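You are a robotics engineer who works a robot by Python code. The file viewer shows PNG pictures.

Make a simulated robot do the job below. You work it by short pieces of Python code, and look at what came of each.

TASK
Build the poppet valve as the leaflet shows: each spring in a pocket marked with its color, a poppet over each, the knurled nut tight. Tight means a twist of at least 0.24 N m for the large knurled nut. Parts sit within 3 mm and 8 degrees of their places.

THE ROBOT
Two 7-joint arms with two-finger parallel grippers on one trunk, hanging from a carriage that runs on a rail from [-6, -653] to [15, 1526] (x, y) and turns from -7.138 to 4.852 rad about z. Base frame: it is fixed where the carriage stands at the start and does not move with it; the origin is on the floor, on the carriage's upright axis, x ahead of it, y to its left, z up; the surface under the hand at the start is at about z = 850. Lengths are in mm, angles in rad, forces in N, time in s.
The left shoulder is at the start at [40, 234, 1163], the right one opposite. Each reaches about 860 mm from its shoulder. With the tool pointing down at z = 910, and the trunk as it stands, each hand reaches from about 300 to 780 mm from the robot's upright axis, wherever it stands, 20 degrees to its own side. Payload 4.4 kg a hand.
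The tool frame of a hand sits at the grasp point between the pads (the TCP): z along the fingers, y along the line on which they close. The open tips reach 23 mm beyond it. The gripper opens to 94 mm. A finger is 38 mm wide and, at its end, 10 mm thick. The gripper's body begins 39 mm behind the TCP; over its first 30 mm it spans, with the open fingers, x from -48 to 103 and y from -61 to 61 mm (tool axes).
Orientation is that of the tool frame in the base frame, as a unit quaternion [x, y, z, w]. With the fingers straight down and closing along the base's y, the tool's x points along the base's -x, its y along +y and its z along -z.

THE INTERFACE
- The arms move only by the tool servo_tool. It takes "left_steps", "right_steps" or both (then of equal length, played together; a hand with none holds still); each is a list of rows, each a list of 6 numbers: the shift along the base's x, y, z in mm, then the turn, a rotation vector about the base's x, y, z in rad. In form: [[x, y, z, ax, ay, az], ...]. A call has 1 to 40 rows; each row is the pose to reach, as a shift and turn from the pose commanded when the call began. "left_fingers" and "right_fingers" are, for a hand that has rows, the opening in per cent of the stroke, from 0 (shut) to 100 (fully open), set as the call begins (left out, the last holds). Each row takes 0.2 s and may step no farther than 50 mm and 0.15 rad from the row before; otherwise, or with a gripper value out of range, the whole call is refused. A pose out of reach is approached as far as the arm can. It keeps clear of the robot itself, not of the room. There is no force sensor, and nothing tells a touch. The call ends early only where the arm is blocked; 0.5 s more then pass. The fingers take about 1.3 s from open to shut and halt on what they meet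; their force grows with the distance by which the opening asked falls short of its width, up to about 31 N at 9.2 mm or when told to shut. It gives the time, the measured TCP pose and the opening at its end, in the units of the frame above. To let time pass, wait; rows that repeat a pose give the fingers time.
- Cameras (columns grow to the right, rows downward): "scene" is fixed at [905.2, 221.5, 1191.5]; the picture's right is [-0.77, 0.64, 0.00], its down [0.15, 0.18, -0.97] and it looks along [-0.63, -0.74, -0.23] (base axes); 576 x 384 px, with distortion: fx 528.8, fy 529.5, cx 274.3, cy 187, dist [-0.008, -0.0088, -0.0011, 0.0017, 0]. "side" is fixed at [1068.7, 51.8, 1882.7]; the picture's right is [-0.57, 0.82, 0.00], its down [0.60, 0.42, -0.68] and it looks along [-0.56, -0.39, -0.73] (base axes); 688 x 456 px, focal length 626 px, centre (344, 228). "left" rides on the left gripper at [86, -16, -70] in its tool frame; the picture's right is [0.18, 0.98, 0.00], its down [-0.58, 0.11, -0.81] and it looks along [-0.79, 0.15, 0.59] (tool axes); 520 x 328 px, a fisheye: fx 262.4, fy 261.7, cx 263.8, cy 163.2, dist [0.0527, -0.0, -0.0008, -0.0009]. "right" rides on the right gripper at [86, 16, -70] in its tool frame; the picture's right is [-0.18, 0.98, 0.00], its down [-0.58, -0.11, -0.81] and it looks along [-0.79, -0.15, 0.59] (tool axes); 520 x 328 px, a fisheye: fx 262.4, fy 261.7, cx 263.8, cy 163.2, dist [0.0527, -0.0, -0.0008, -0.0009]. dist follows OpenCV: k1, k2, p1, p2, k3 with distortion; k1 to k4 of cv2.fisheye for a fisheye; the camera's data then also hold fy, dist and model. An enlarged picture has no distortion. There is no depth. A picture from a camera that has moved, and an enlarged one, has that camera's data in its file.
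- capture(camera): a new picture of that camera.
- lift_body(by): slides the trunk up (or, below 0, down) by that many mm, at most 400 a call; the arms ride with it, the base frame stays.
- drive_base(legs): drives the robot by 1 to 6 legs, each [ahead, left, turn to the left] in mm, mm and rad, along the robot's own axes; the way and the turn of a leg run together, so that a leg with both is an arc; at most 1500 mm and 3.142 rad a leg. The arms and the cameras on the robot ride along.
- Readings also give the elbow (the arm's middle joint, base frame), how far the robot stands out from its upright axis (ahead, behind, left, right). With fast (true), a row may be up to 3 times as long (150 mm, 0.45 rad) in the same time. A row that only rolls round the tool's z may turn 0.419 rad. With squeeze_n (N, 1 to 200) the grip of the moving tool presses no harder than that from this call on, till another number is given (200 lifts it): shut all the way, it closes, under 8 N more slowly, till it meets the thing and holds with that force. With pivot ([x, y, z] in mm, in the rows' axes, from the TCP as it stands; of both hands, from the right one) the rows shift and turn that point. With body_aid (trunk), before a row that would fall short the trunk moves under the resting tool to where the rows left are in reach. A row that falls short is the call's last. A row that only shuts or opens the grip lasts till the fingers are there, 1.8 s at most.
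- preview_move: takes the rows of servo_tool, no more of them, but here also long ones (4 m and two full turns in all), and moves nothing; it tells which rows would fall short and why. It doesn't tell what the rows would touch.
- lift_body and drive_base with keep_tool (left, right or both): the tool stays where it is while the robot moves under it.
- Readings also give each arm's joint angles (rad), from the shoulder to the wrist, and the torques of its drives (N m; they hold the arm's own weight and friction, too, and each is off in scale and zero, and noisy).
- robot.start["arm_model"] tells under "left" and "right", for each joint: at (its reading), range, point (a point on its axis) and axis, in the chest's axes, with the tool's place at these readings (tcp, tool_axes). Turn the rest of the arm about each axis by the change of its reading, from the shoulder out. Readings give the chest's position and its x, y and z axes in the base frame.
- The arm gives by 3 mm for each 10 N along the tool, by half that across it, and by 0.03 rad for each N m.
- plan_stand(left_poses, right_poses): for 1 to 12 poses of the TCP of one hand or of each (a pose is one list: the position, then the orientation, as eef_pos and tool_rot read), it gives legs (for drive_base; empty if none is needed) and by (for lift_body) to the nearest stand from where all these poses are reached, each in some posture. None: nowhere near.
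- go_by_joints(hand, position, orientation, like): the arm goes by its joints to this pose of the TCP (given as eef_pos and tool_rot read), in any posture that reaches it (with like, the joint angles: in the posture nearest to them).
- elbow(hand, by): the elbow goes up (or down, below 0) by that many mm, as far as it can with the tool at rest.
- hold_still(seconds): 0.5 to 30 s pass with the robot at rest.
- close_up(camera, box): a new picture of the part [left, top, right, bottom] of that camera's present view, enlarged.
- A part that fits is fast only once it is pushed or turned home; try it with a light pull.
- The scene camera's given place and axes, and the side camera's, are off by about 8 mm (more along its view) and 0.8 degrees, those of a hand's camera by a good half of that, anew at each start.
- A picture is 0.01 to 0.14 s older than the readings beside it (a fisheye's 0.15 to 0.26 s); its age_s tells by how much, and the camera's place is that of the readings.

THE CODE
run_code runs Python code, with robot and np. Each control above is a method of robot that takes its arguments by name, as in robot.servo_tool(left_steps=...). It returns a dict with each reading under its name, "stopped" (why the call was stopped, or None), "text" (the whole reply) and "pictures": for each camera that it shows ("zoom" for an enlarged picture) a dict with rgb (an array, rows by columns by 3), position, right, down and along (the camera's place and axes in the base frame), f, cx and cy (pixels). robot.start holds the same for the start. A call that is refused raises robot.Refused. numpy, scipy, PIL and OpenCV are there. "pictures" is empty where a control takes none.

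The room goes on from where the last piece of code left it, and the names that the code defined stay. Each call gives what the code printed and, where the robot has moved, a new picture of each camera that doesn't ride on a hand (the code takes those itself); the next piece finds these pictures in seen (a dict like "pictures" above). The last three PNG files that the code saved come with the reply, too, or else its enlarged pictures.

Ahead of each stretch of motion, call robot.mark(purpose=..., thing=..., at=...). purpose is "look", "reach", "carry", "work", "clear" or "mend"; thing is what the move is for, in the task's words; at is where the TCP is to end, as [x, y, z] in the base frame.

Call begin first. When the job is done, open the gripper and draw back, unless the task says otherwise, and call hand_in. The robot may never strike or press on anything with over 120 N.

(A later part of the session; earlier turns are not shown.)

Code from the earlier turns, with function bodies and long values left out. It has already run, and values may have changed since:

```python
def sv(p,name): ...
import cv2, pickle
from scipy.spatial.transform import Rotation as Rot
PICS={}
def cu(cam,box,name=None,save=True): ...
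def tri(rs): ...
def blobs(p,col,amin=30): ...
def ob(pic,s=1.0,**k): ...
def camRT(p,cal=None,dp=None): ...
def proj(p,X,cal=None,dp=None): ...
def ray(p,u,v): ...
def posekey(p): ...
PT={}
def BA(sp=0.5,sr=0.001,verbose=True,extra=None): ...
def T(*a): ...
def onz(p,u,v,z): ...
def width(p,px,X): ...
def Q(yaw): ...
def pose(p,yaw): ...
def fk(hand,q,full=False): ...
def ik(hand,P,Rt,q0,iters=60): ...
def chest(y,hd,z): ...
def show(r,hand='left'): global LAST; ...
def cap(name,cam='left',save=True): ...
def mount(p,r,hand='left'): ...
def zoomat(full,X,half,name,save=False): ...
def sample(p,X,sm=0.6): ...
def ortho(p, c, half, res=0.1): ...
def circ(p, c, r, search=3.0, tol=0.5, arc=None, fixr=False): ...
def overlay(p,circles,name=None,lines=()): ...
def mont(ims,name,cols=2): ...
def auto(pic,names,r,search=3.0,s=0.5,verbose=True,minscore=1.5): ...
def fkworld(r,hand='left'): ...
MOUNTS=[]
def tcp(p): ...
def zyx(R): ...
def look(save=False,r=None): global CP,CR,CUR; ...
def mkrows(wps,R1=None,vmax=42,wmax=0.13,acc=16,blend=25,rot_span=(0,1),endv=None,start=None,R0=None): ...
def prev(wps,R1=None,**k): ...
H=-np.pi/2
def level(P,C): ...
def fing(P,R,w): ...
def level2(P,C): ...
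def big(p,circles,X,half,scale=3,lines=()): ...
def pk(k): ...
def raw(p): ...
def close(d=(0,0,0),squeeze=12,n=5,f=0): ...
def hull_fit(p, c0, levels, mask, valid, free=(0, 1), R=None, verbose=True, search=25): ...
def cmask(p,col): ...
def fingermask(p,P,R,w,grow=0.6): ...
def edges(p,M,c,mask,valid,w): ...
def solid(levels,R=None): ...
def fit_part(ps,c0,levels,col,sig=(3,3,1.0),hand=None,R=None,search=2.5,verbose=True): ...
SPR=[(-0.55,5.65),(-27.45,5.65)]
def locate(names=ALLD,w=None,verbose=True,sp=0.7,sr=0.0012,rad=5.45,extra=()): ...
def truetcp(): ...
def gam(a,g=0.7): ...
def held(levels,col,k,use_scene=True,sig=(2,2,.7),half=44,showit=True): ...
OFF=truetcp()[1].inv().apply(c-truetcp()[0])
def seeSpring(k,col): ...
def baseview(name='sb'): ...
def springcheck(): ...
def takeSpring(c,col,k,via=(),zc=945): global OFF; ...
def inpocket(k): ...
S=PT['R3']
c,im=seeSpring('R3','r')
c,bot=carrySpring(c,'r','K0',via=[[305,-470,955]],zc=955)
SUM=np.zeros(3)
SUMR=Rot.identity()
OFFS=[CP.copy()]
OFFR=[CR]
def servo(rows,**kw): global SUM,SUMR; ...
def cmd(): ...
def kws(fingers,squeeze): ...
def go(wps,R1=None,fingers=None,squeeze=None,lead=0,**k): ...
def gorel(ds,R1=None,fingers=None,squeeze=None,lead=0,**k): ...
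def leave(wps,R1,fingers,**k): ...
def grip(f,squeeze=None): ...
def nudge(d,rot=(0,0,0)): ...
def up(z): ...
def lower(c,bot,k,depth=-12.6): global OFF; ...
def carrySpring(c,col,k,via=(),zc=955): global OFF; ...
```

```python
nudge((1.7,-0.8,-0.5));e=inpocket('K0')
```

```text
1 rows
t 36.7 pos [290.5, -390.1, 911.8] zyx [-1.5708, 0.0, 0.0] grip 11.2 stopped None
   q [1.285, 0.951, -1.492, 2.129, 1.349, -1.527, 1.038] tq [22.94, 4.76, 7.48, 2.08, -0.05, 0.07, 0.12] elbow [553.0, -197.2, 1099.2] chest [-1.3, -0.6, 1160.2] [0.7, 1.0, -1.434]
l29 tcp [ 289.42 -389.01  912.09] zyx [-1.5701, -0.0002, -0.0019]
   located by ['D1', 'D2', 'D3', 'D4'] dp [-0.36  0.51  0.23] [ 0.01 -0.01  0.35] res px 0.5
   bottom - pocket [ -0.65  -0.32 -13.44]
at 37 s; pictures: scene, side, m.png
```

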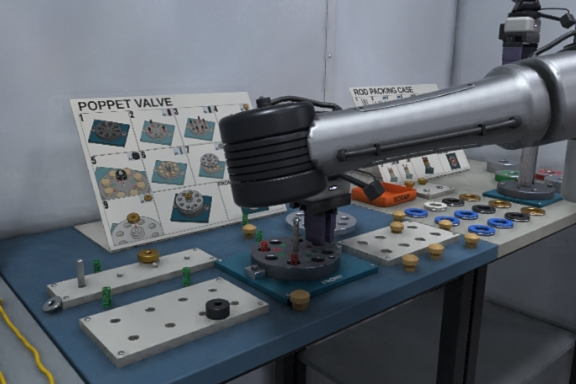

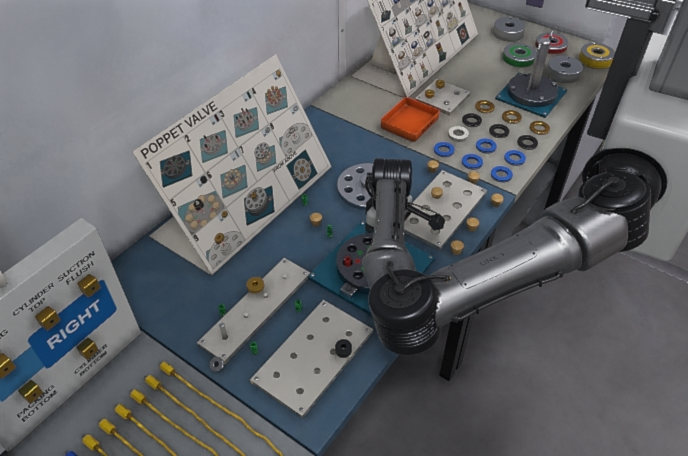

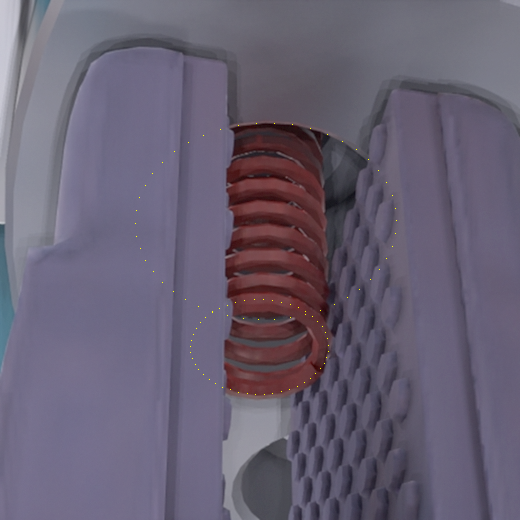

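```python
def toSpring(k,via=(),z=940):
    S=PT[k];robot.mark(purpose='reach',thing='green spring',at=[S[0],S[1],892])
    leave([up(z)]+list(via)+[[S[0],S[1],z],[S[0],S[1],891.8]],Q(H),30,blend=[14]+[40]*len(via)+[25])
    c,im=seeSpring(k,'g');mont([gam(im),springcheck()],'m.png');return c
c=toSpring('G4')
```

```text
9 rows
t 39.3 pos [315.2, -521.6, 891.3] zyx [-1.5708, 0.0, 0.0] grip 27.9 stopped None
   q [1.312, 0.747, -1.485, 1.611, 1.381, -1.489, 0.726] tq [29.94, 4.09, 8.29, 2.1, -0.19, 0.05, 0.23] elbow [506.7, -255.8, 1086.0] chest [-1.3, -0.6, 1159.0] [0.7, 1.0, -1.434]
l30 tcp [ 313.86 -520.62  891.52] zyx [-1.5698, 0.0009, -0.0004]
   part [ 313.6  -520.12  876.57] n [216] med mm 0.08 grow [-0.04]
   spring - tcp [ -0.26   0.5  -14.94]
at 39 s; pictures: scene, side, m.png
```

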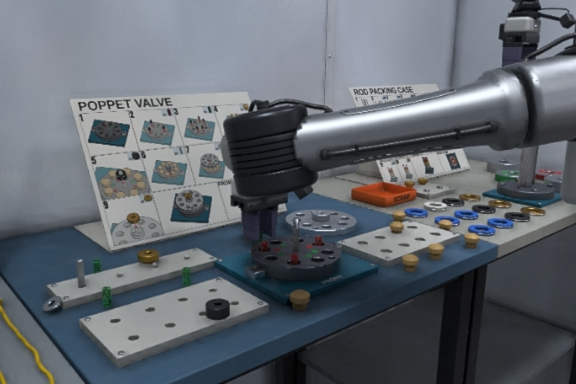

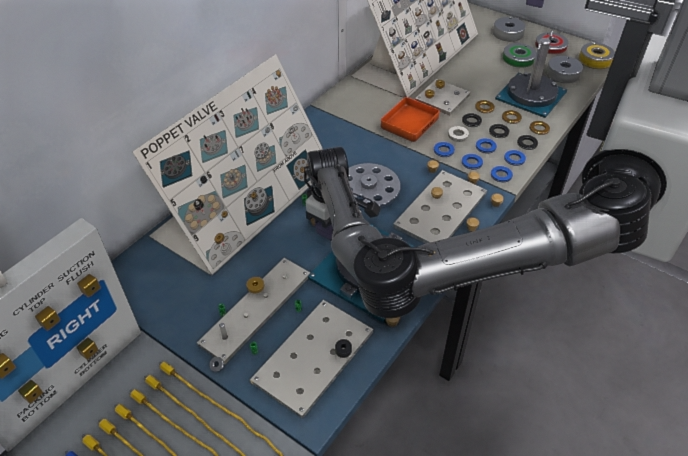

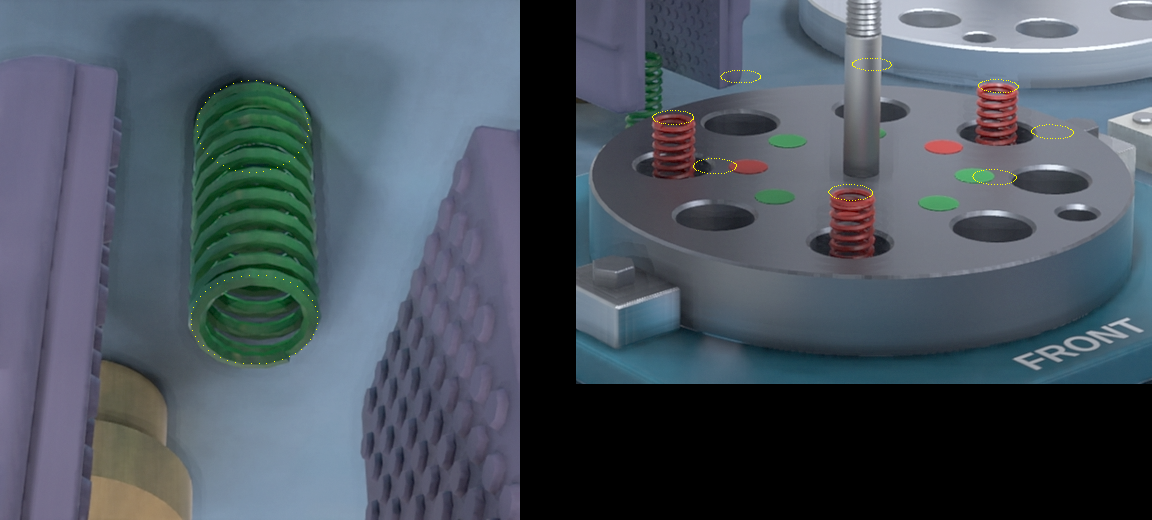

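```python
grip(0,12)
c,bot=carrySpring(c,'g','K7',zc=950)
```

```text
1 rows
t 40.9 pos [315.1, -521.5, 891.2] zyx [-1.5708, 0.0, 0.0] grip 11.0 stopped None
   q [1.312, 0.747, -1.485, 1.611, 1.381, -1.489, 0.726] tq [28.94, 3.49, 7.73, 1.53, -0.21, -0.02, 0.07] elbow [506.7, -255.8, 1086.0] chest [-1.2, -0.7, 1159.0] [0.7, 1.0, -1.434]
l31 tcp [ 313.87 -520.53  891.43] zyx [-1.5696, 0.0007, -0.0004]
   part [ 313.96 -521.37  877.72] n [73] med mm 0.06 grow [0.03]
   in tool [-0.84  0.09 13.71]
7 rows
t 42.8 pos [303.7, -422.0, 930.4] zyx [-1.5708, 0.0, 0.0] grip 11.0 stopped None
   q [1.319, 0.929, -1.459, 2.021, 1.398, -1.555, 0.946] tq [24.11, 3.72, 7.73, 1.39, -0.08, -0.08, 0.06] elbow [549.3, -208.6, 1103.2] chest [-1.2, -0.6, 1162.6] [0.7, 1.0, -1.434]
l32 tcp [ 303.85 -421.84  932.19] zyx [-1.5709, 0.0009, -0.002]
   located by ['D0', 'D3', 'D4', 'D6', 'D7'] dp [ 0.65  0.02 -0.47] [-0.02  0.14  0.64] res px 0.6
   part [ 304.66 -422.69  918.01] n [77] med mm 0.07 grow [-0.01]
   part [ 304.61 -422.17  918.6 ] n [76, 29] med mm 0.05 grow [-0.08 -0.03]
   in tool [-0.37  0.09 13.13]  bottom - target [-0.    4.06  6.57]
at 43 s; pictures: scene, side, m.png
```

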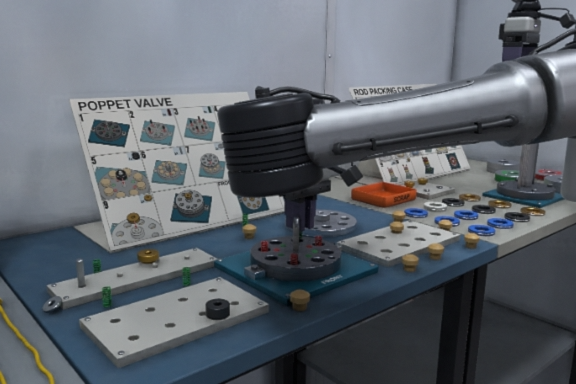

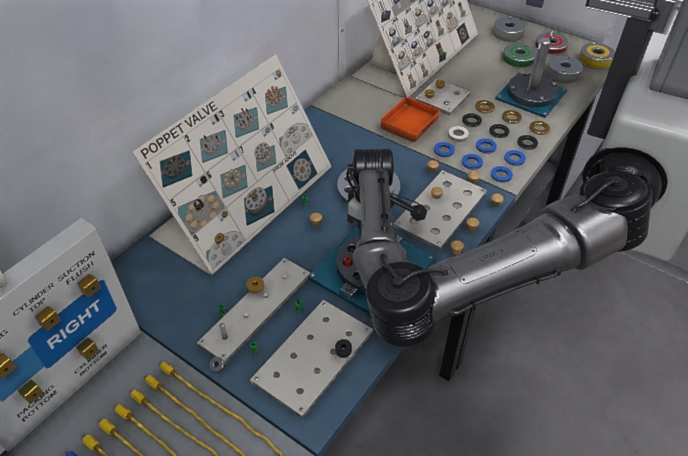

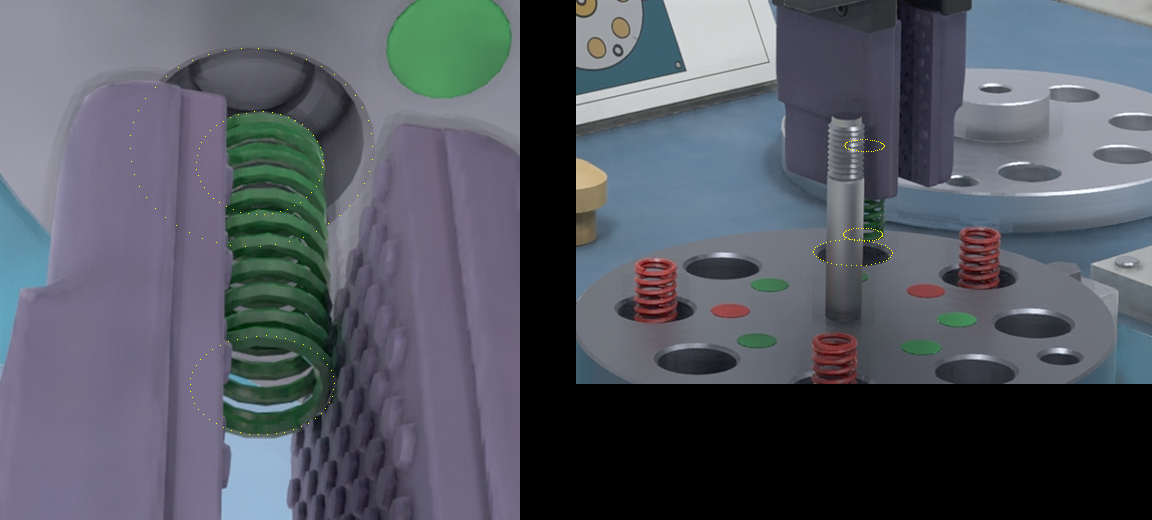

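```python
print(np.array(OFFS)-np.median(OFFS,0));print(cmd()[0],CP)
print(np.array([m[0] for m in MOUNTS]).mean(0),np.array([m[0] for m in MOUNTS]).std(0),len(MOUNTS))
look()
```

```text
[[ 0.19  0.4  -0.48]
 [-0.19  0.78  1.2 ]
 [-0.35 -0.4   0.39]
 [ 0.26 -0.65 -0.  ]
 [ 0.22 -0.56 -0.09]
 [-0.51  3.04  0.  ]]
[ 304.28 -424.96  931.29] [ 303.85 -421.84  932.19]
[ 87.8  -16.15 -70.36] [0.94 0.89 0.83] 19
l33 tcp [ 303.85 -421.84  932.19] zyx [-1.5709, 0.0009, -0.002]
at 43 s; pictures: none, as the robot has not moved
```

```python
OFFS[:]=[np.array(o)+[-0.2,0.65,0.1] for o in OFFS[1:]]
def servo(rows,**kw):
    global SUM,SUMR
    r=robot.servo_tool(left_steps=rows,**kw)
    SUM=SUM+np.array(rows[-1][:3]);SUMR=Rot.from_rotvec(rows[-1][3:])*SUMR
    print(len(rows),'rows');show(r);look(False,r)
    if r['stopped']: print('STOPPED',r['text'][:300])
    o=(CP+np.array(r['left_eef_pos'])+CR.apply([1.5,-.75,-.15]))/2-SUM
    print('   off commanded',o-np.median(OFFS[-25:],0))
    if np.any(rows[-1]): OFFS.append(o);OFFR.append(SUMR.inv()*CR)
    return r
def lower(c,bot,k,depth=-12.6,g=0.35):
    global OFF
    P,R=truetcp();OFF=R.inv().apply(c-P)
    d=PT[k]+[0,0,depth+0.55]-bot
    dm=d+(P-cmd()[0]);print('   seen',d,'by command',dm);d=g*d+(1-g)*dm
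    gorel([[d[0],d[1],-6],d],None,vmax=7,acc=7,blend=4)
    return inpocket(k)
e=lower(c,bot,'K7')
```

```text
seen [  0.    -4.06 -18.62] by command [ -0.04  -1.18 -17.82]
4 rows
t 44.0 pos [305.8, -427.1, 914.4] zyx [-1.5708, 0.0, 0.0] grip 11.0 stopped None
   q [1.29, 0.922, -1.471, 1.995, 1.368, -1.529, 0.93] tq [24.5, 3.59, 8.08, 2.06, -0.21, 0.1, 0.07] elbow [549.4, -208.4, 1096.7] chest [-1.2, -0.6, 1162.6] [0.7, 1.0, -1.434]
l34 tcp [ 304.   -426.16  914.37] zyx [-1.5711, -0.0007, 0.0004]
   off commanded [0.66 1.03 1.17]
   located by ['D0', 'D3', 'D4', 'D6'] dp [1.21 0.41 0.61] [ 0.07 -0.02  0.89] res px 1.2
   bottom - pocket [  1.54   0.11 -11.2 ]
at 44 s; pictures: scene, side, m.png
```

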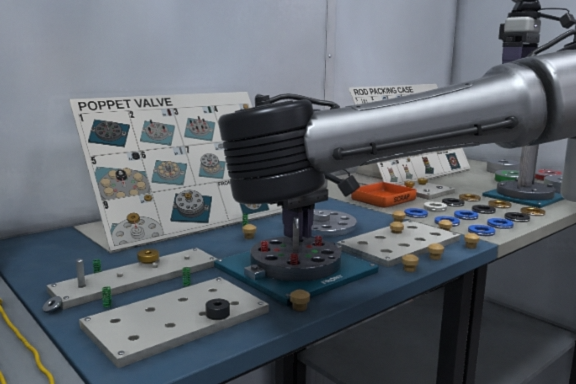

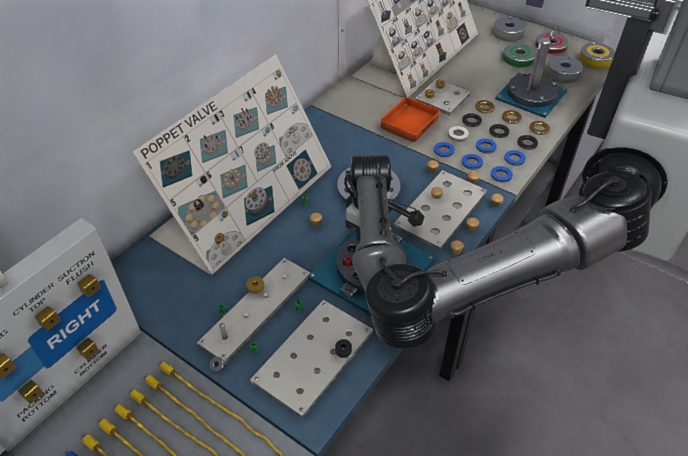

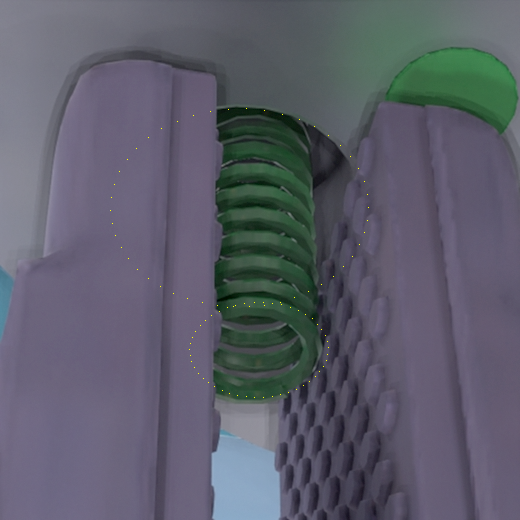

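```python
for n in PICS:
    if n.startswith(CUR) or n.startswith('l32'): print(n,PICS[n]['position'],np.round(PICS[n]['right'],4).tolist(),PICS[n]['age_s'])
look();e=inpocket('K7')
```

```text
l32 [ 288.6 -335.6 1002.5] [0.983, 0.1839, -0.0016] 0.188
l32D0 [ 288.6 -335.6 1002.5] [0.983, 0.1839, -0.0016] 0.188
l32D3 [ 288.6 -335.6 1002.5] [0.983, 0.1839, -0.0016] 0.188
l32D4 [ 288.6 -335.6 1002.5] [0.983, 0.1839, -0.0016] 0.188
l32D5 [ 288.6 -335.6 1002.5] [0.983, 0.1839, -0.0016] 0.188
l32D6 [ 288.6 -335.6 1002.5] [0.983, 0.1839, -0.0016] 0.188
l32D7 [ 288.6 -335.6 1002.5] [0.983, 0.1839, -0.0016] 0.188
l32a [ 288.6 -335.6 1002.5] [0.983, 0.1839, -0.0016] 0.188
l34 [ 288.6 -339.8  984.5] [0.983, 0.1838, 0.0004] 0.177
l34D0 [ 288.6 -339.8  984.5] [0.983, 0.1838, 0.0004] 0.177
l34D3 [ 288.6 -339.8  984.5] [0.983, 0.1838, 0.0004] 0.177
l34D4 [ 288.6 -339.8  984.5] [0.983, 0.1838, 0.0004] 0.177
l34D5 [ 288.6 -339.8  984.5] [0.983, 0.1838, 0.0004] 0.177
l34D6 [ 288.6 -339.8  984.5] [0.983, 0.1838, 0.0004] 0.177
l34a [ 288.6 -339.8  984.5] [0.983, 0.1838, 0.0004] 0.177
l35 tcp [ 304.   -426.16  914.37] zyx [-1.5711, -0.0007, 0.0004]
   located by ['D0', 'D3', 'D4', 'D6'] dp [1.22 0.41 0.61] [ 0.07 -0.02  0.89] res px 1.2
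   bottom - pocket [  1.54   0.11 -11.2 ]
at 44 s; pictures: m.png
```

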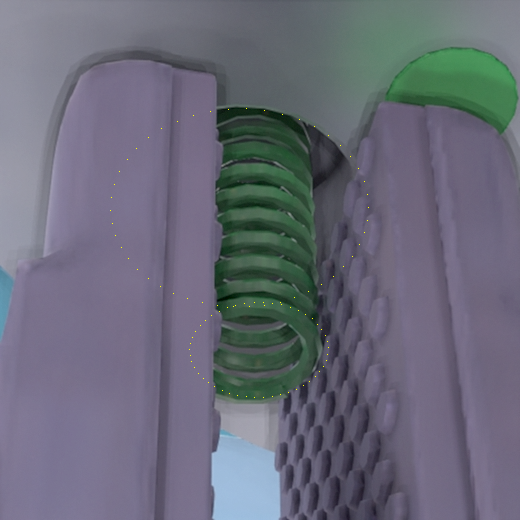

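```python
nudge((-1.2,-0.1,-1.2));e=inpocket('K7')
```

```text
1 rows
t 44.5 pos [304.8, -426.4, 913.0] zyx [-1.5708, 0.0, 0.0] grip 11.0 stopped None
   q [1.288, 0.918, -1.471, 1.995, 1.365, -1.527, 0.934] tq [24.48, 3.74, 7.66, 2.58, -0.23, 0.04, 0.15] elbow [546.4, -206.1, 1094.2] chest [-1.3, -0.6, 1162.6] [0.7, 1.0, -1.434]
l36 tcp [ 304.65 -424.86  912.94] zyx [-1.5702, 0.0018, -0.0001]
   off commanded [1.48 1.61 0.76]
   located by ['D0', 'D3', 'D4', 'D6'] dp [ 0.1  -1.12  0.71] [-0.41  0.12  0.41] res px 0.6
   bottom - pocket [  0.99  -0.08 -12.49]
at 45 s; pictures: scene, side, m.png
```

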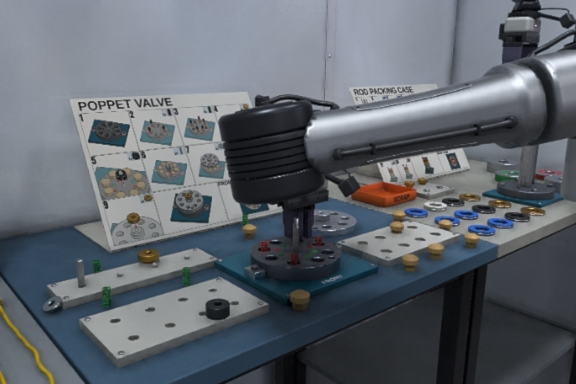

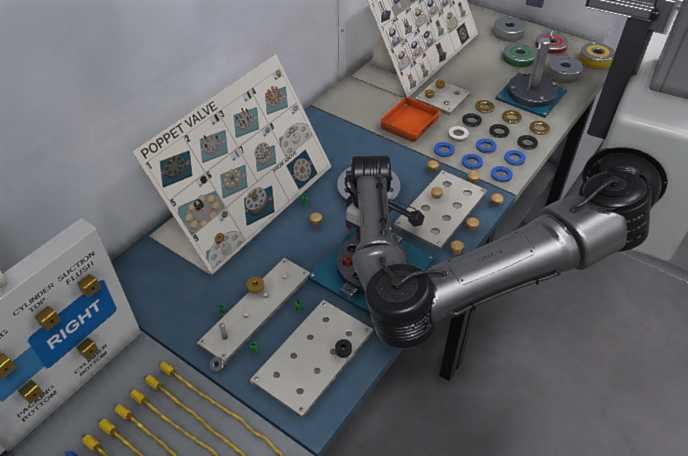

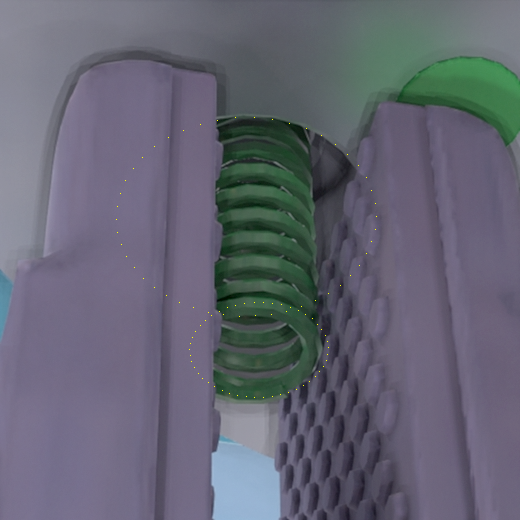

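```python
def shift(a,b,box):
    A=cv2.cvtColor(np.asarray(PICS[a]['rgb']),cv2.COLOR_RGB2GRAY).astype(np.float32)[box[1]:box[3],box[0]:box[2]]
    B=cv2.cvtColor(np.asarray(PICS[b]['rgb']),cv2.COLOR_RGB2GRAY).astype(np.float32)[box[1]:box[3],box[0]:box[2]]
    W=np.eye(2,3,dtype=np.float32)
    try: cc,W=cv2.findTransformECC(A,B,W,cv2.MOTION_TRANSLATION,(3,100,1e-6),None,3);return np.round(W[:,2],2),round(cc,2)
    except Exception as e: return None
for b in ['l27','l29','l31','l34','l36']:
    print(b,'body',shift('l32',b,[95,222,215,270]),shift('l32',b,[355,240,435,270]),'fingers',shift('l32',b,[222,165,250,205]),shift('l32',b,[285,165,330,210]))
mont([cv2.resize(gam(PICS[n]['rgb'])[60:240,170:370],None,fx=3,fy=3) for n in ['l32','l36']],'m.png')
```

```text
l27 body (array([-0.12,  0.08], dtype=float32), 0.93) (array([ 0.03, -0.14], dtype=float32), 0.77) fingers (array([-0.25,  0.05], dtype=float32), 0.99) (array([-0.23,  0.13], dtype=float32), 0.98)
l29 body (array([-0.26,  0.17], dtype=float32), 0.87) (array([ 0.11, -0.15], dtype=float32), 0.57) fingers (array([-0.1 ,  0.07], dtype=float32), 0.99) (array([ 0.06, -0.03], dtype=float32), 0.98)
l31 body (array([ 0.  , -0.37], dtype=float32), 0.95) (array([2.44, 0.97], dtype=float32), 0.45) fingers (array([-0.17,  0.22], dtype=float32), 0.99) (array([-0.89, -0.13], dtype=float32), 0.96)
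l34 body (array([0.02, 0.08], dtype=float32), 1.0) (array([0.05, 0.07], dtype=float32), 0.95) fingers (array([0.19, 0.19], dtype=float32), 0.99) (array([-0.3,  0.1], dtype=float32), 0.99)
l36 body (array([0.  , 0.06], dtype=float32), 1.0) (array([0.08, 0.07], dtype=float32), 0.94) fingers (array([0.32, 0.22], dtype=float32), 0.99) (array([-0.37, -0.03], dtype=float32), 0.99)
at 45 s; pictures: m.png
```

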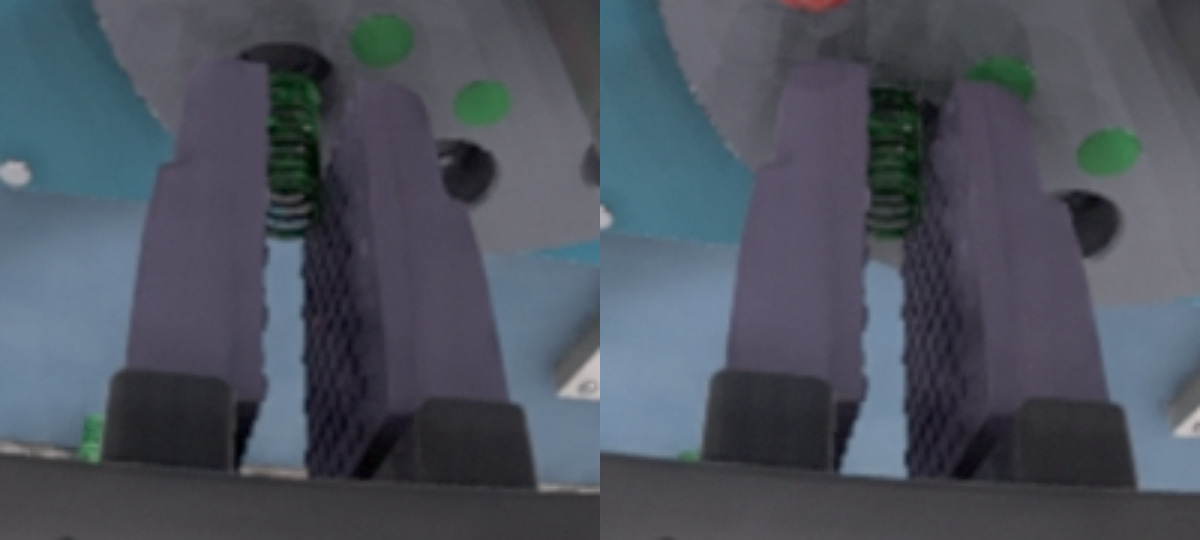

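```python
for c_ in ['scene0','side0']: pass
print('leaflet BL',T(('scene0',107,250),('side0',211,275)),'BR',T(('scene0',288,209),('side0',331,167)))
print('edge from sd_plate',onz('sd_plate',216,41,853),onz('sd_plate',2,238,853), 'face',T(('sd_plate',216,38),('sc_g45',494,62)))
S=PT['G5'];print(S)
```

```text
leaflet BL (array([ 554.48, -651.05,  860.02]), [1.29, 1.29]) BR (array([ 133.75, -645.47,  860.23]), [2.21, 2.21])
edge from sd_plate [ 128.56 -651.52  853.  ] [ 270.6  -651.51  853.  ] face (array([ 128.9 , -650.68,  855.59]), [0.48, 0.48])
[ 267.62 -625.41  877.8 ]
at 45 s; pictures: none, as the robot has not moved
```

```python
PT['G5'][1]+=1.5
c=toSpring('G5')
PT['G5'][1]-=1.5
```

```text
11 rows
t 47.8 pos [270.2, -625.4, 892.1] zyx [-1.5708, 0.0028, 0.0] grip 28.0 stopped None
   q [1.353, 0.424, -1.478, 1.107, 1.393, -1.487, 0.541] tq [34.87, 2.11, 6.81, 1.68, -0.18, 0.11, 0.15] elbow [409.5, -334.3, 1086.6] chest [-0.4, -0.3, 1162.9] [0.7, 1.0, -1.434]
l37 tcp [ 268.29 -624.15  892.26] zyx [-1.5696, 0.0019, 0.0012]
   off commanded [ 1.24 -0.12  0.45]
   part [ 265.93 -626.14  876.11] n [216] med mm 0.1 grow [0.01]
   spring - tcp [ -2.36  -1.99 -16.14]
at 48 s; pictures: scene, side, m.png
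```

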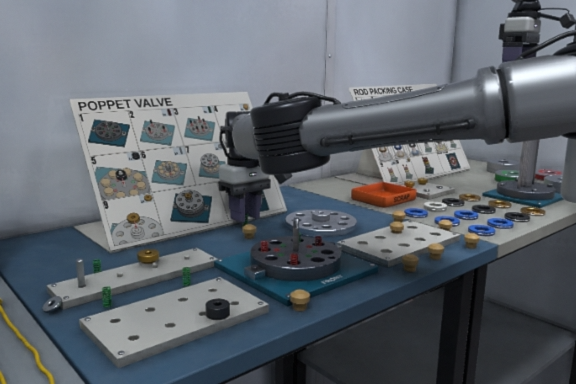

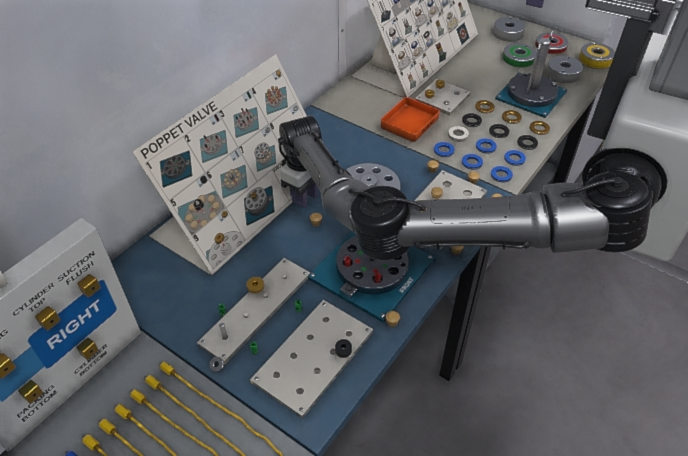

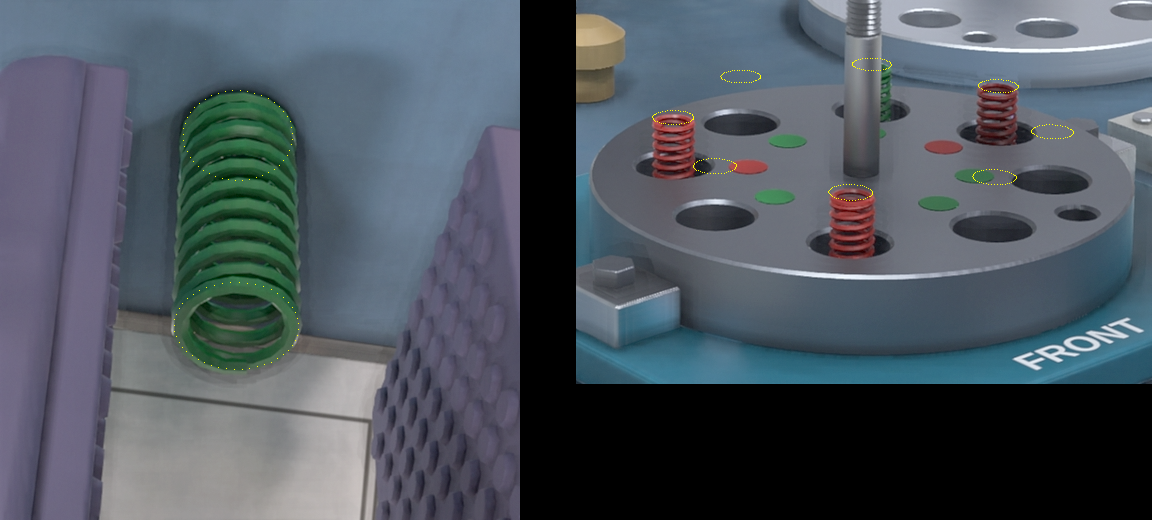

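```python
def close(d=(0,0,0),squeeze=12,n=6,f=0):
    return servo([list(map(float,d))+[0.,0.,0.]]*n,left_fingers=f,squeeze_n=squeeze)
def take(c,squeeze=12):
    dy=CR.inv().apply(c-CP)[1]
    if abs(dy)<1.5: grip(0,squeeze)
    else: close(CR.apply([0,dy,0]),squeeze)
take(c)
c,bot=carrySpring(c,'g','K6',zc=950)
```

```text
6 rows
t 49.2 pos [266.0, -625.2, 892.5] zyx [-1.5708, 0.0, 0.0] grip 10.7 stopped None
   q [1.351, 0.421, -1.477, 1.11, 1.391, -1.487, 0.55] tq [35.07, 1.4, 6.87, 1.52, -0.17, -0.06, 0.05] elbow [410.1, -334.6, 1086.6] chest [-0.4, -0.3, 1162.9] [0.7, 1.0, -1.434]
l38 tcp [ 264.72 -624.07  891.37] zyx [-1.5703, 0.0003, -0.0003]
   off commanded [-0.27  0.09 -0.02]
   part [ 264.75 -626.44  877.69] n [70] med mm 0.05 grow [-0.05]
   in tool [-2.37  0.03 13.67]
10 rows
t 51.7 pos [340.8, -440.3, 931.2] zyx [-1.5708, 0.0, 0.0028] grip 10.7 stopped None
   q [1.328, 0.965, -1.459, 1.932, 1.412, -1.539, 0.822] tq [24.64, 4.26, 7.88, 0.95, -0.09, 0.03, 0.17] elbow [556.3, -198.4, 1111.2] chest [0.1, 0.8, 1164.6] [0.7, 1.1, -1.434]
l39 tcp [ 341.39 -438.6   931.12] zyx [-1.5695, 0.0011, 0.0012]
   off commanded [-0.44  0.7  -0.01]
   located by ['D4', 'D5', 'D6', 'D7'] dp [-1.48 -1.11  0.6 ] [-0.24  0.21 -0.1 ] res px 0.4
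   part [ 340.09 -442.23  918.07] n [75] med mm 0.1 grow [-0.15]
   part [ 340.06 -442.38  917.77] n [75, 59] med mm 0.09 grow [-0.12 -0.42]
   in tool [-2.66  0.16 13.97]  bottom - target [-1.09 -0.58  5.74]
at 52 s; pictures: scene, side, m.png
```

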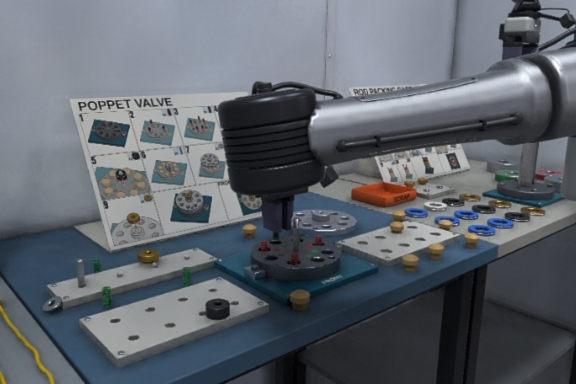

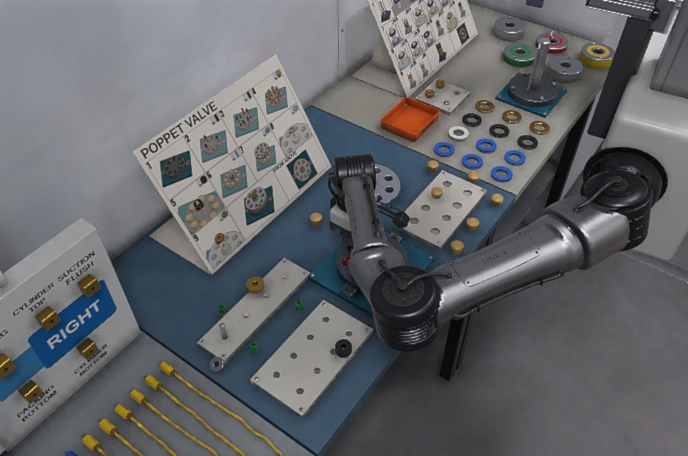

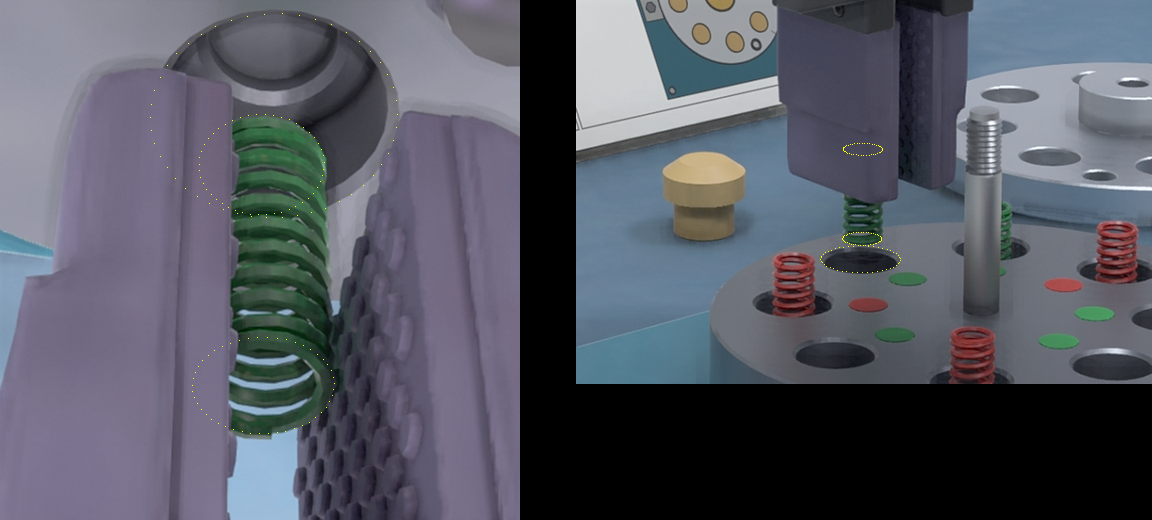

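```python
e=lower(c,bot,'K6',depth=-13.0,g=0.5)
```

```text
seen [  1.09   0.58 -18.19] by command [ -0.05   0.24 -17.69]
4 rows
t 52.9 pos [342.0, -439.5, 913.9] zyx [-1.5708, 0.0, 0.0] grip 10.7 stopped None
   q [1.297, 0.962, -1.47, 1.916, 1.382, -1.508, 0.813] tq [24.66, 5.07, 8.43, 1.65, -0.13, -0.01, 0.15] elbow [558.4, -196.4, 1100.4] chest [-0.0, 0.9, 1164.6] [0.7, 1.0, -1.434]
l40 tcp [ 339.95 -438.93  913.11] zyx [-1.5715, 0.0011, 0.0002]
   off commanded [-0.95  0.51  0.28]
   located by ['D4', 'D5', 'D6', 'D7'] dp [ 1.46 -1.38  0.34] [-0.29  0.04  0.59] res px 1.1
   bottom - pocket [  0.43  -1.18 -13.08]
at 53 s; pictures: scene, side, m.png
```

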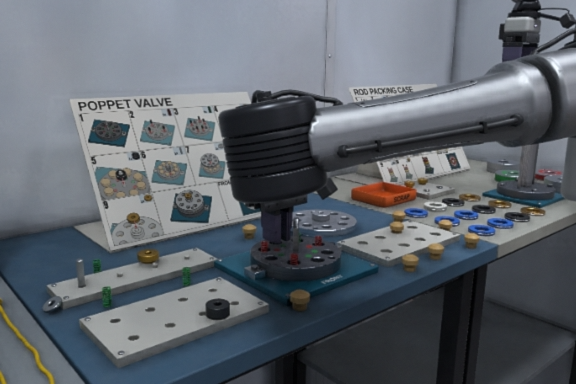

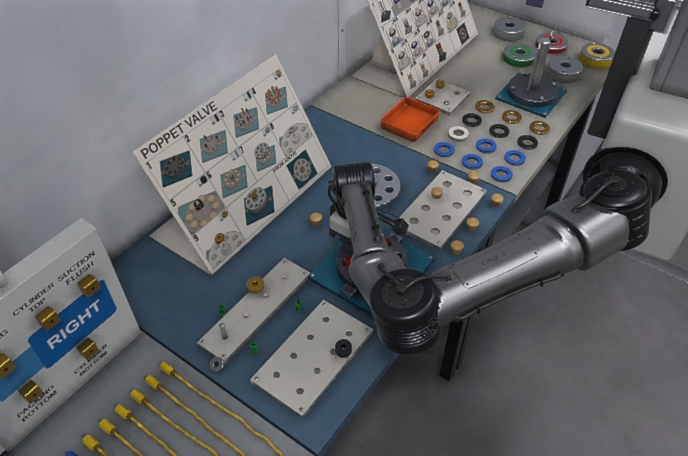

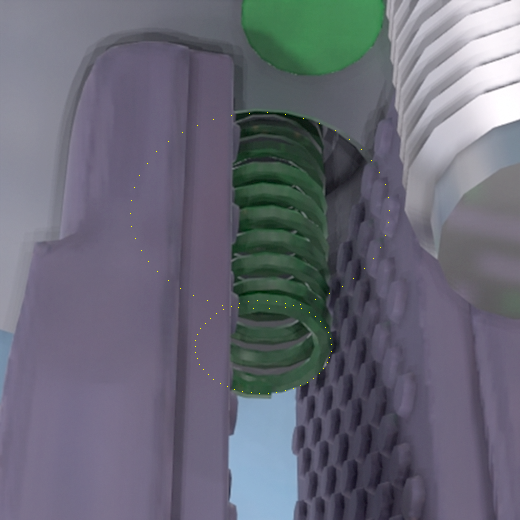

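```python
c=toSpring('G2')
```

```text
13 rows
t 56.5 pos [606.7, -570.0, 891.1] zyx [-1.5708, 0.0028, 0.0] grip 27.8 stopped None
   q [1.346, 0.74, -1.412, 0.658, 1.464, -1.447, -0.227] tq [32.04, 4.41, 4.93, 1.23, -0.27, 0.07, 0.1] elbow [503.3, -261.6, 1099.5] chest [-0.7, 1.8, 1161.4] [0.7, 1.0, -1.434]
l41 tcp [ 607.89 -568.62  892.3 ] zyx [-1.5708, 0.0011, -0.0001]
   off commanded [-0.12 -0.3  -0.02]
   part [ 610.69 -580.1   865.94] n [188] med mm 0.06 grow [0.64]
   spring - tcp [  2.8  -11.48 -26.36]
at 57 s; pictures: scene, side, m.png
```

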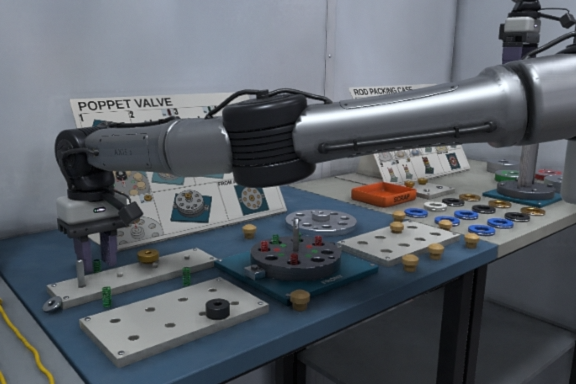

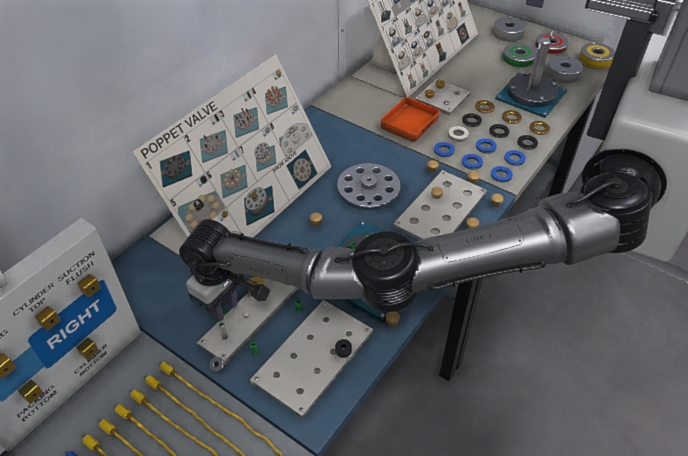

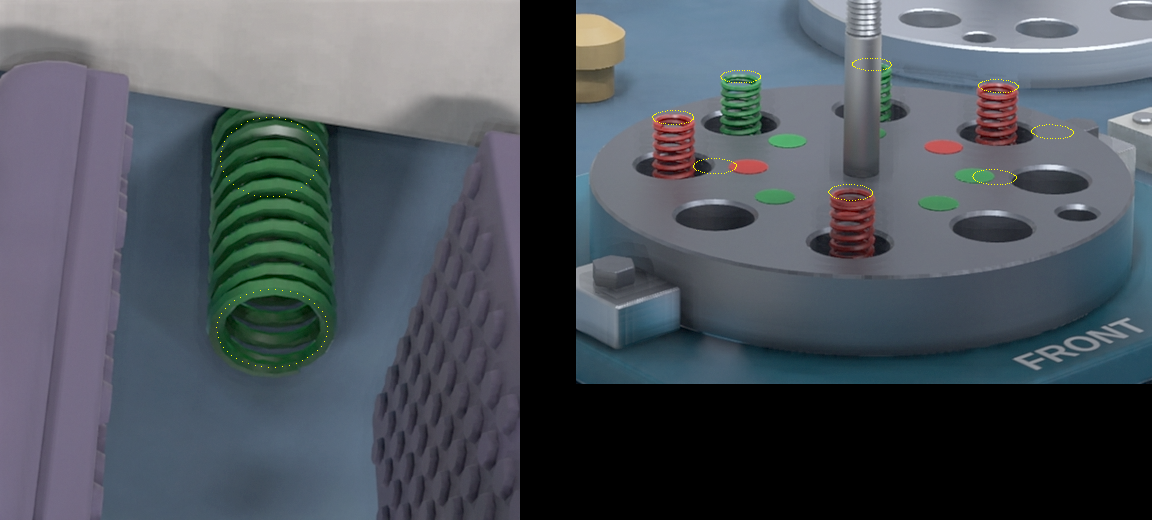

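```python
ZMIN=[-1e9]
_edges=edges
def edges(p,M,c,mask,valid,w):
    P3,N,E=_edges(p,M,c,mask,valid,w);k=P3[:,2]>ZMIN[0];return P3[k],N[k],E[k]
ZMIN[0]=-18
c,im=seeSpring('G2','g');print(onz(raw(CUR+'a'),272,328,877.4))
assert np.linalg.norm((c-CP)[:2])<4
take(c)
def carrySpring(c,col,k,via=(),zc=955):
    global OFF
    w=LAST['left_grip_width'];assert 10<w<12,w
    a=zoomat(CUR,c+[0,0,-10],46,CUR+'a')
    c2=fit_part([raw(a)],[CP[0],c[1],877.7],SPR,col,sig=(3,3,.2),hand=(CP,CR,w));ZMIN[0]=-1e9
    OFF=CR.inv().apply(c2-CP);print('   in tool',OFF);assert abs(OFF[1])<1.2 and abs(OFF[0])<4
    tg=PT[k]+[0,0,5+28]-Q(H).apply(OFF)
    robot.mark(purpose='carry',thing=('red' if col=='r' else 'green')+' spring',at=[tg[0],tg[1],913])
    go([up(zc)]+list(via)+[[tg[0],tg[1],zc],tg],Q(H),blend=[35]+[40]*len(via)+[16])
    locate();return held(SPR,col,k)
c,bot=carrySpring(c,'g','K4')
```

```text
part [ 608.26 -568.14  877.78] n [130] med mm 0.07 grow [-0.04]
   spring - tcp [  0.37   0.48 -14.52]
[ 608.2  -567.65  877.4 ]
1 rows
t 58.1 pos [606.8, -569.9, 891.2] zyx [-1.5736, 0.0028, -0.0] grip 10.7 stopped None
   q [1.346, 0.74, -1.412, 0.66, 1.464, -1.447, -0.227] tq [32.14, 4.82, 4.52, 0.9, -0.22, -0.06, 0.14] elbow [506.7, -264.5, 1098.7] chest [-0.6, 1.8, 1161.3] [0.7, 1.0, -1.434]
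l42 tcp [ 607.95 -568.54  892.32] zyx [-1.5713, 0.0009, -0.0002]
   off commanded [ 0.02 -0.2   0.04]
   part [ 608.15 -569.49  877.7 ] n [22] med mm 0.04 grow [0.]
   in tool [-0.96  0.21 14.61]
12 rows
t 60.8 pos [395.2, -390.8, 932.9] zyx [-1.5708, 0.0028, 0.0] grip 10.6 stopped None
   q [1.297, 1.166, -1.44, 2.046, 1.421, -1.513, 0.738] tq [20.4, 5.04, 8.32, 0.02, -0.05, 0.06, 0.04] elbow [593.4, -131.9, 1119.7] chest [0.7, -0.8, 1163.0] [0.7, 1.1, -1.434]
l43 tcp [ 393.28 -389.56  932.85] zyx [-1.5712, 0.0006, 0.0002]
   off commanded [ 0.42 -0.15  0.76]
   located by ['D0', 'D1', 'D2', 'D3', 'D4', 'D5', 'D6', 'D7'] dp [0.14 0.33 2.56] [-0.28  0.17  0.44] res px 0.9
   part [ 393.66 -389.96  920.83] n [77] med mm 0.06 grow [0.01]
   part [ 393.12 -390.    919.21] n [1, 62] med mm 0.11 grow [ 0.08 -0.3 ]
   in tool [-0.75 -0.32 16.22]  bottom - target [-0.53  0.26  7.19]
at 61 s; pictures: scene, side, m.png
```

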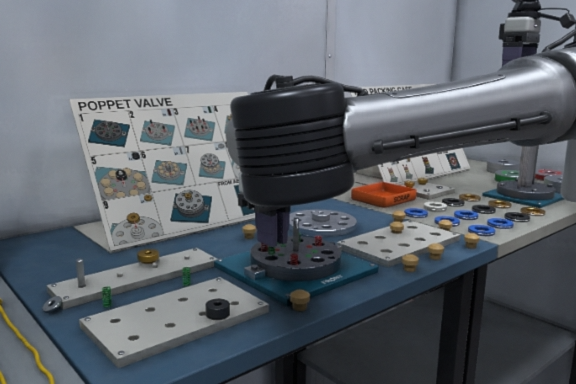

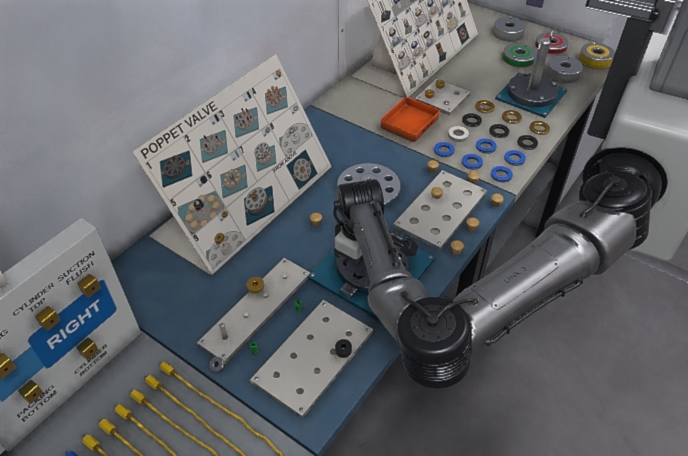

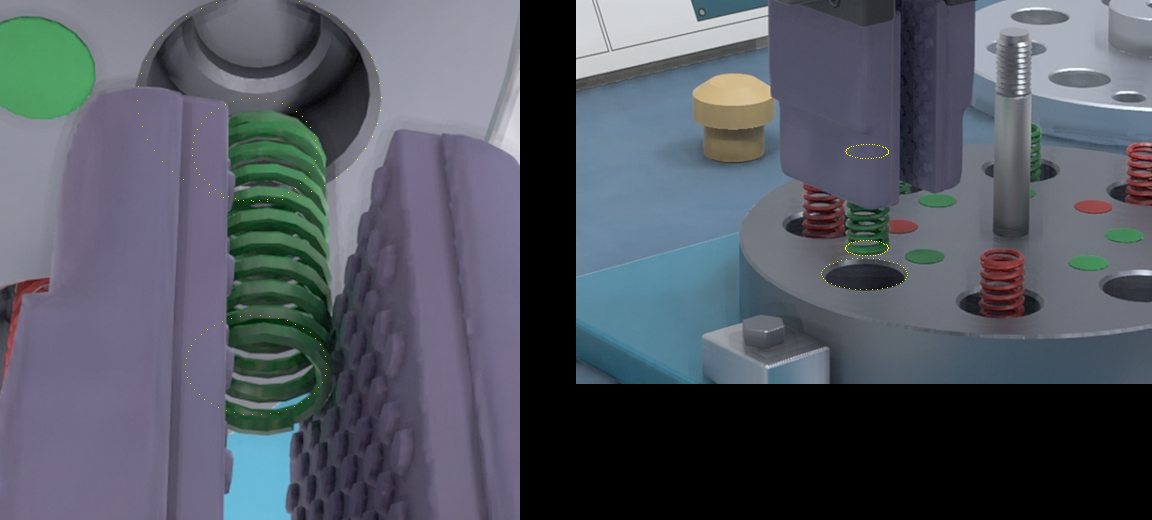

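```python
c=np.array([393.6,-389.65,921.1]);bot=c+[0,0,-27.45]
e=lower(c,bot,'K4',depth=-13.0,g=0.5)
```

```text
seen [  0.06  -0.6  -21.52] by command [ -0.    -0.55 -18.28]
4 rows
t 62.0 pos [394.8, -391.3, 912.1] zyx [-1.5736, 0.0014, -0.0014] grip 11.0 stopped None
   q [1.258, 1.159, -1.454, 2.033, 1.384, -1.475, 0.735] tq [19.12, 7.13, 7.82, 2.01, -0.07, -0.03, 0.07] elbow [589.4, -129.6, 1112.2] chest [0.7, -1.1, 1163.0] [0.7, 1.0, -1.434]
l44 tcp [ 393.24 -389.63  912.21] zyx [-1.5724, -0.0001, -0.0004]
   off commanded [ 0.11  0.16 -0.07]
   located by ['D0', 'D1', 'D2', 'D3', 'D4', 'D5', 'D6', 'D7'] dp [ 0.95 -0.39  0.21] [-0.15  0.24  1.14] res px 0.7
   bottom - pocket [  0.74  -0.18 -14.49]
at 62 s; pictures: scene, side, m.png
```

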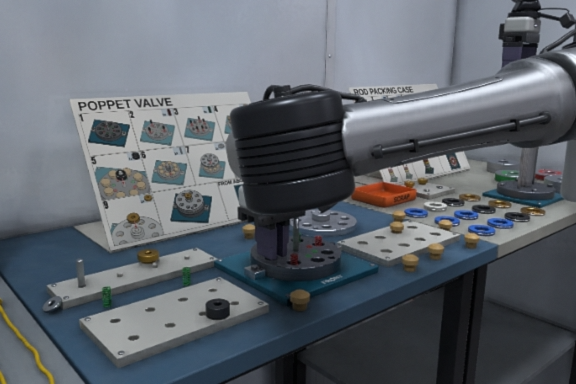

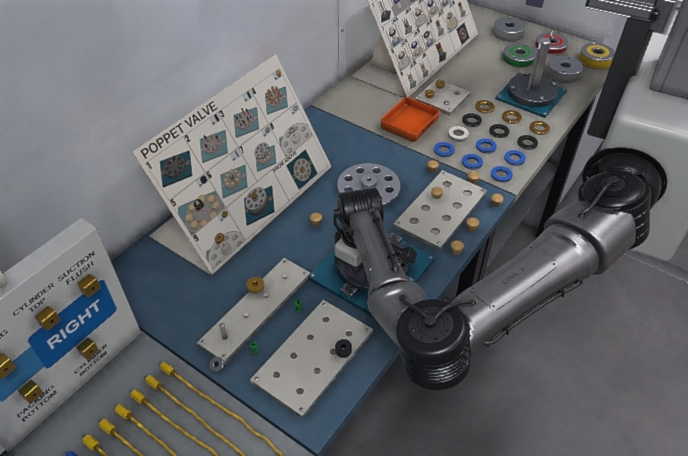

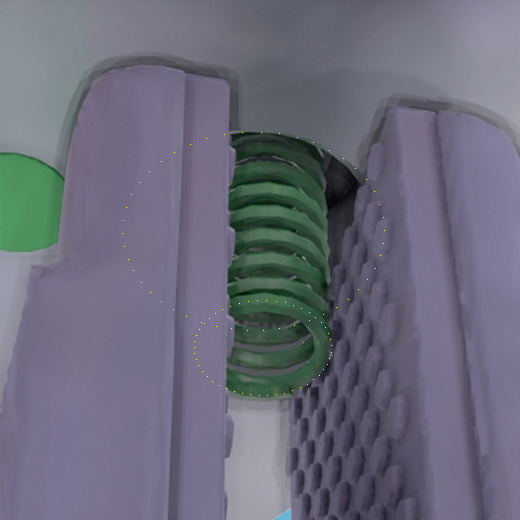

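```python
c=toSpring('G1')
zoomat(CUR,[700,-497,860],44,'w1',True);zoomat(CUR,[649,-522,880],60,'pin1',True)
```

```text
12 rows
t 65.4 pos [640.0, -461.4, 891.0] zyx [-1.5736, 0.0014, -0.0014] grip 27.7 stopped None
   q [1.292, 1.122, -1.457, 1.189, 1.51, -1.4, -0.075] tq [23.82, 6.62, 7.85, -0.36, -0.24, -0.04, 0.11] elbow [585.7, -144.5, 1110.1] chest [-1.3, 0.1, 1161.1] [0.7, 1.0, -1.434]
l45 tcp [ 638.01 -460.51  891.35] zyx [-1.5735, 0.0005, -0.0009]
   off commanded [ 1.54 -0.67 -0.55]
   part [ 638.55 -460.64  875.4 ] n [215] med mm 0.08 grow [0.08]
   spring - tcp [  0.55  -0.14 -15.94]
at 65 s; pictures: scene, side, m.png, w1.png, pin1.png
```

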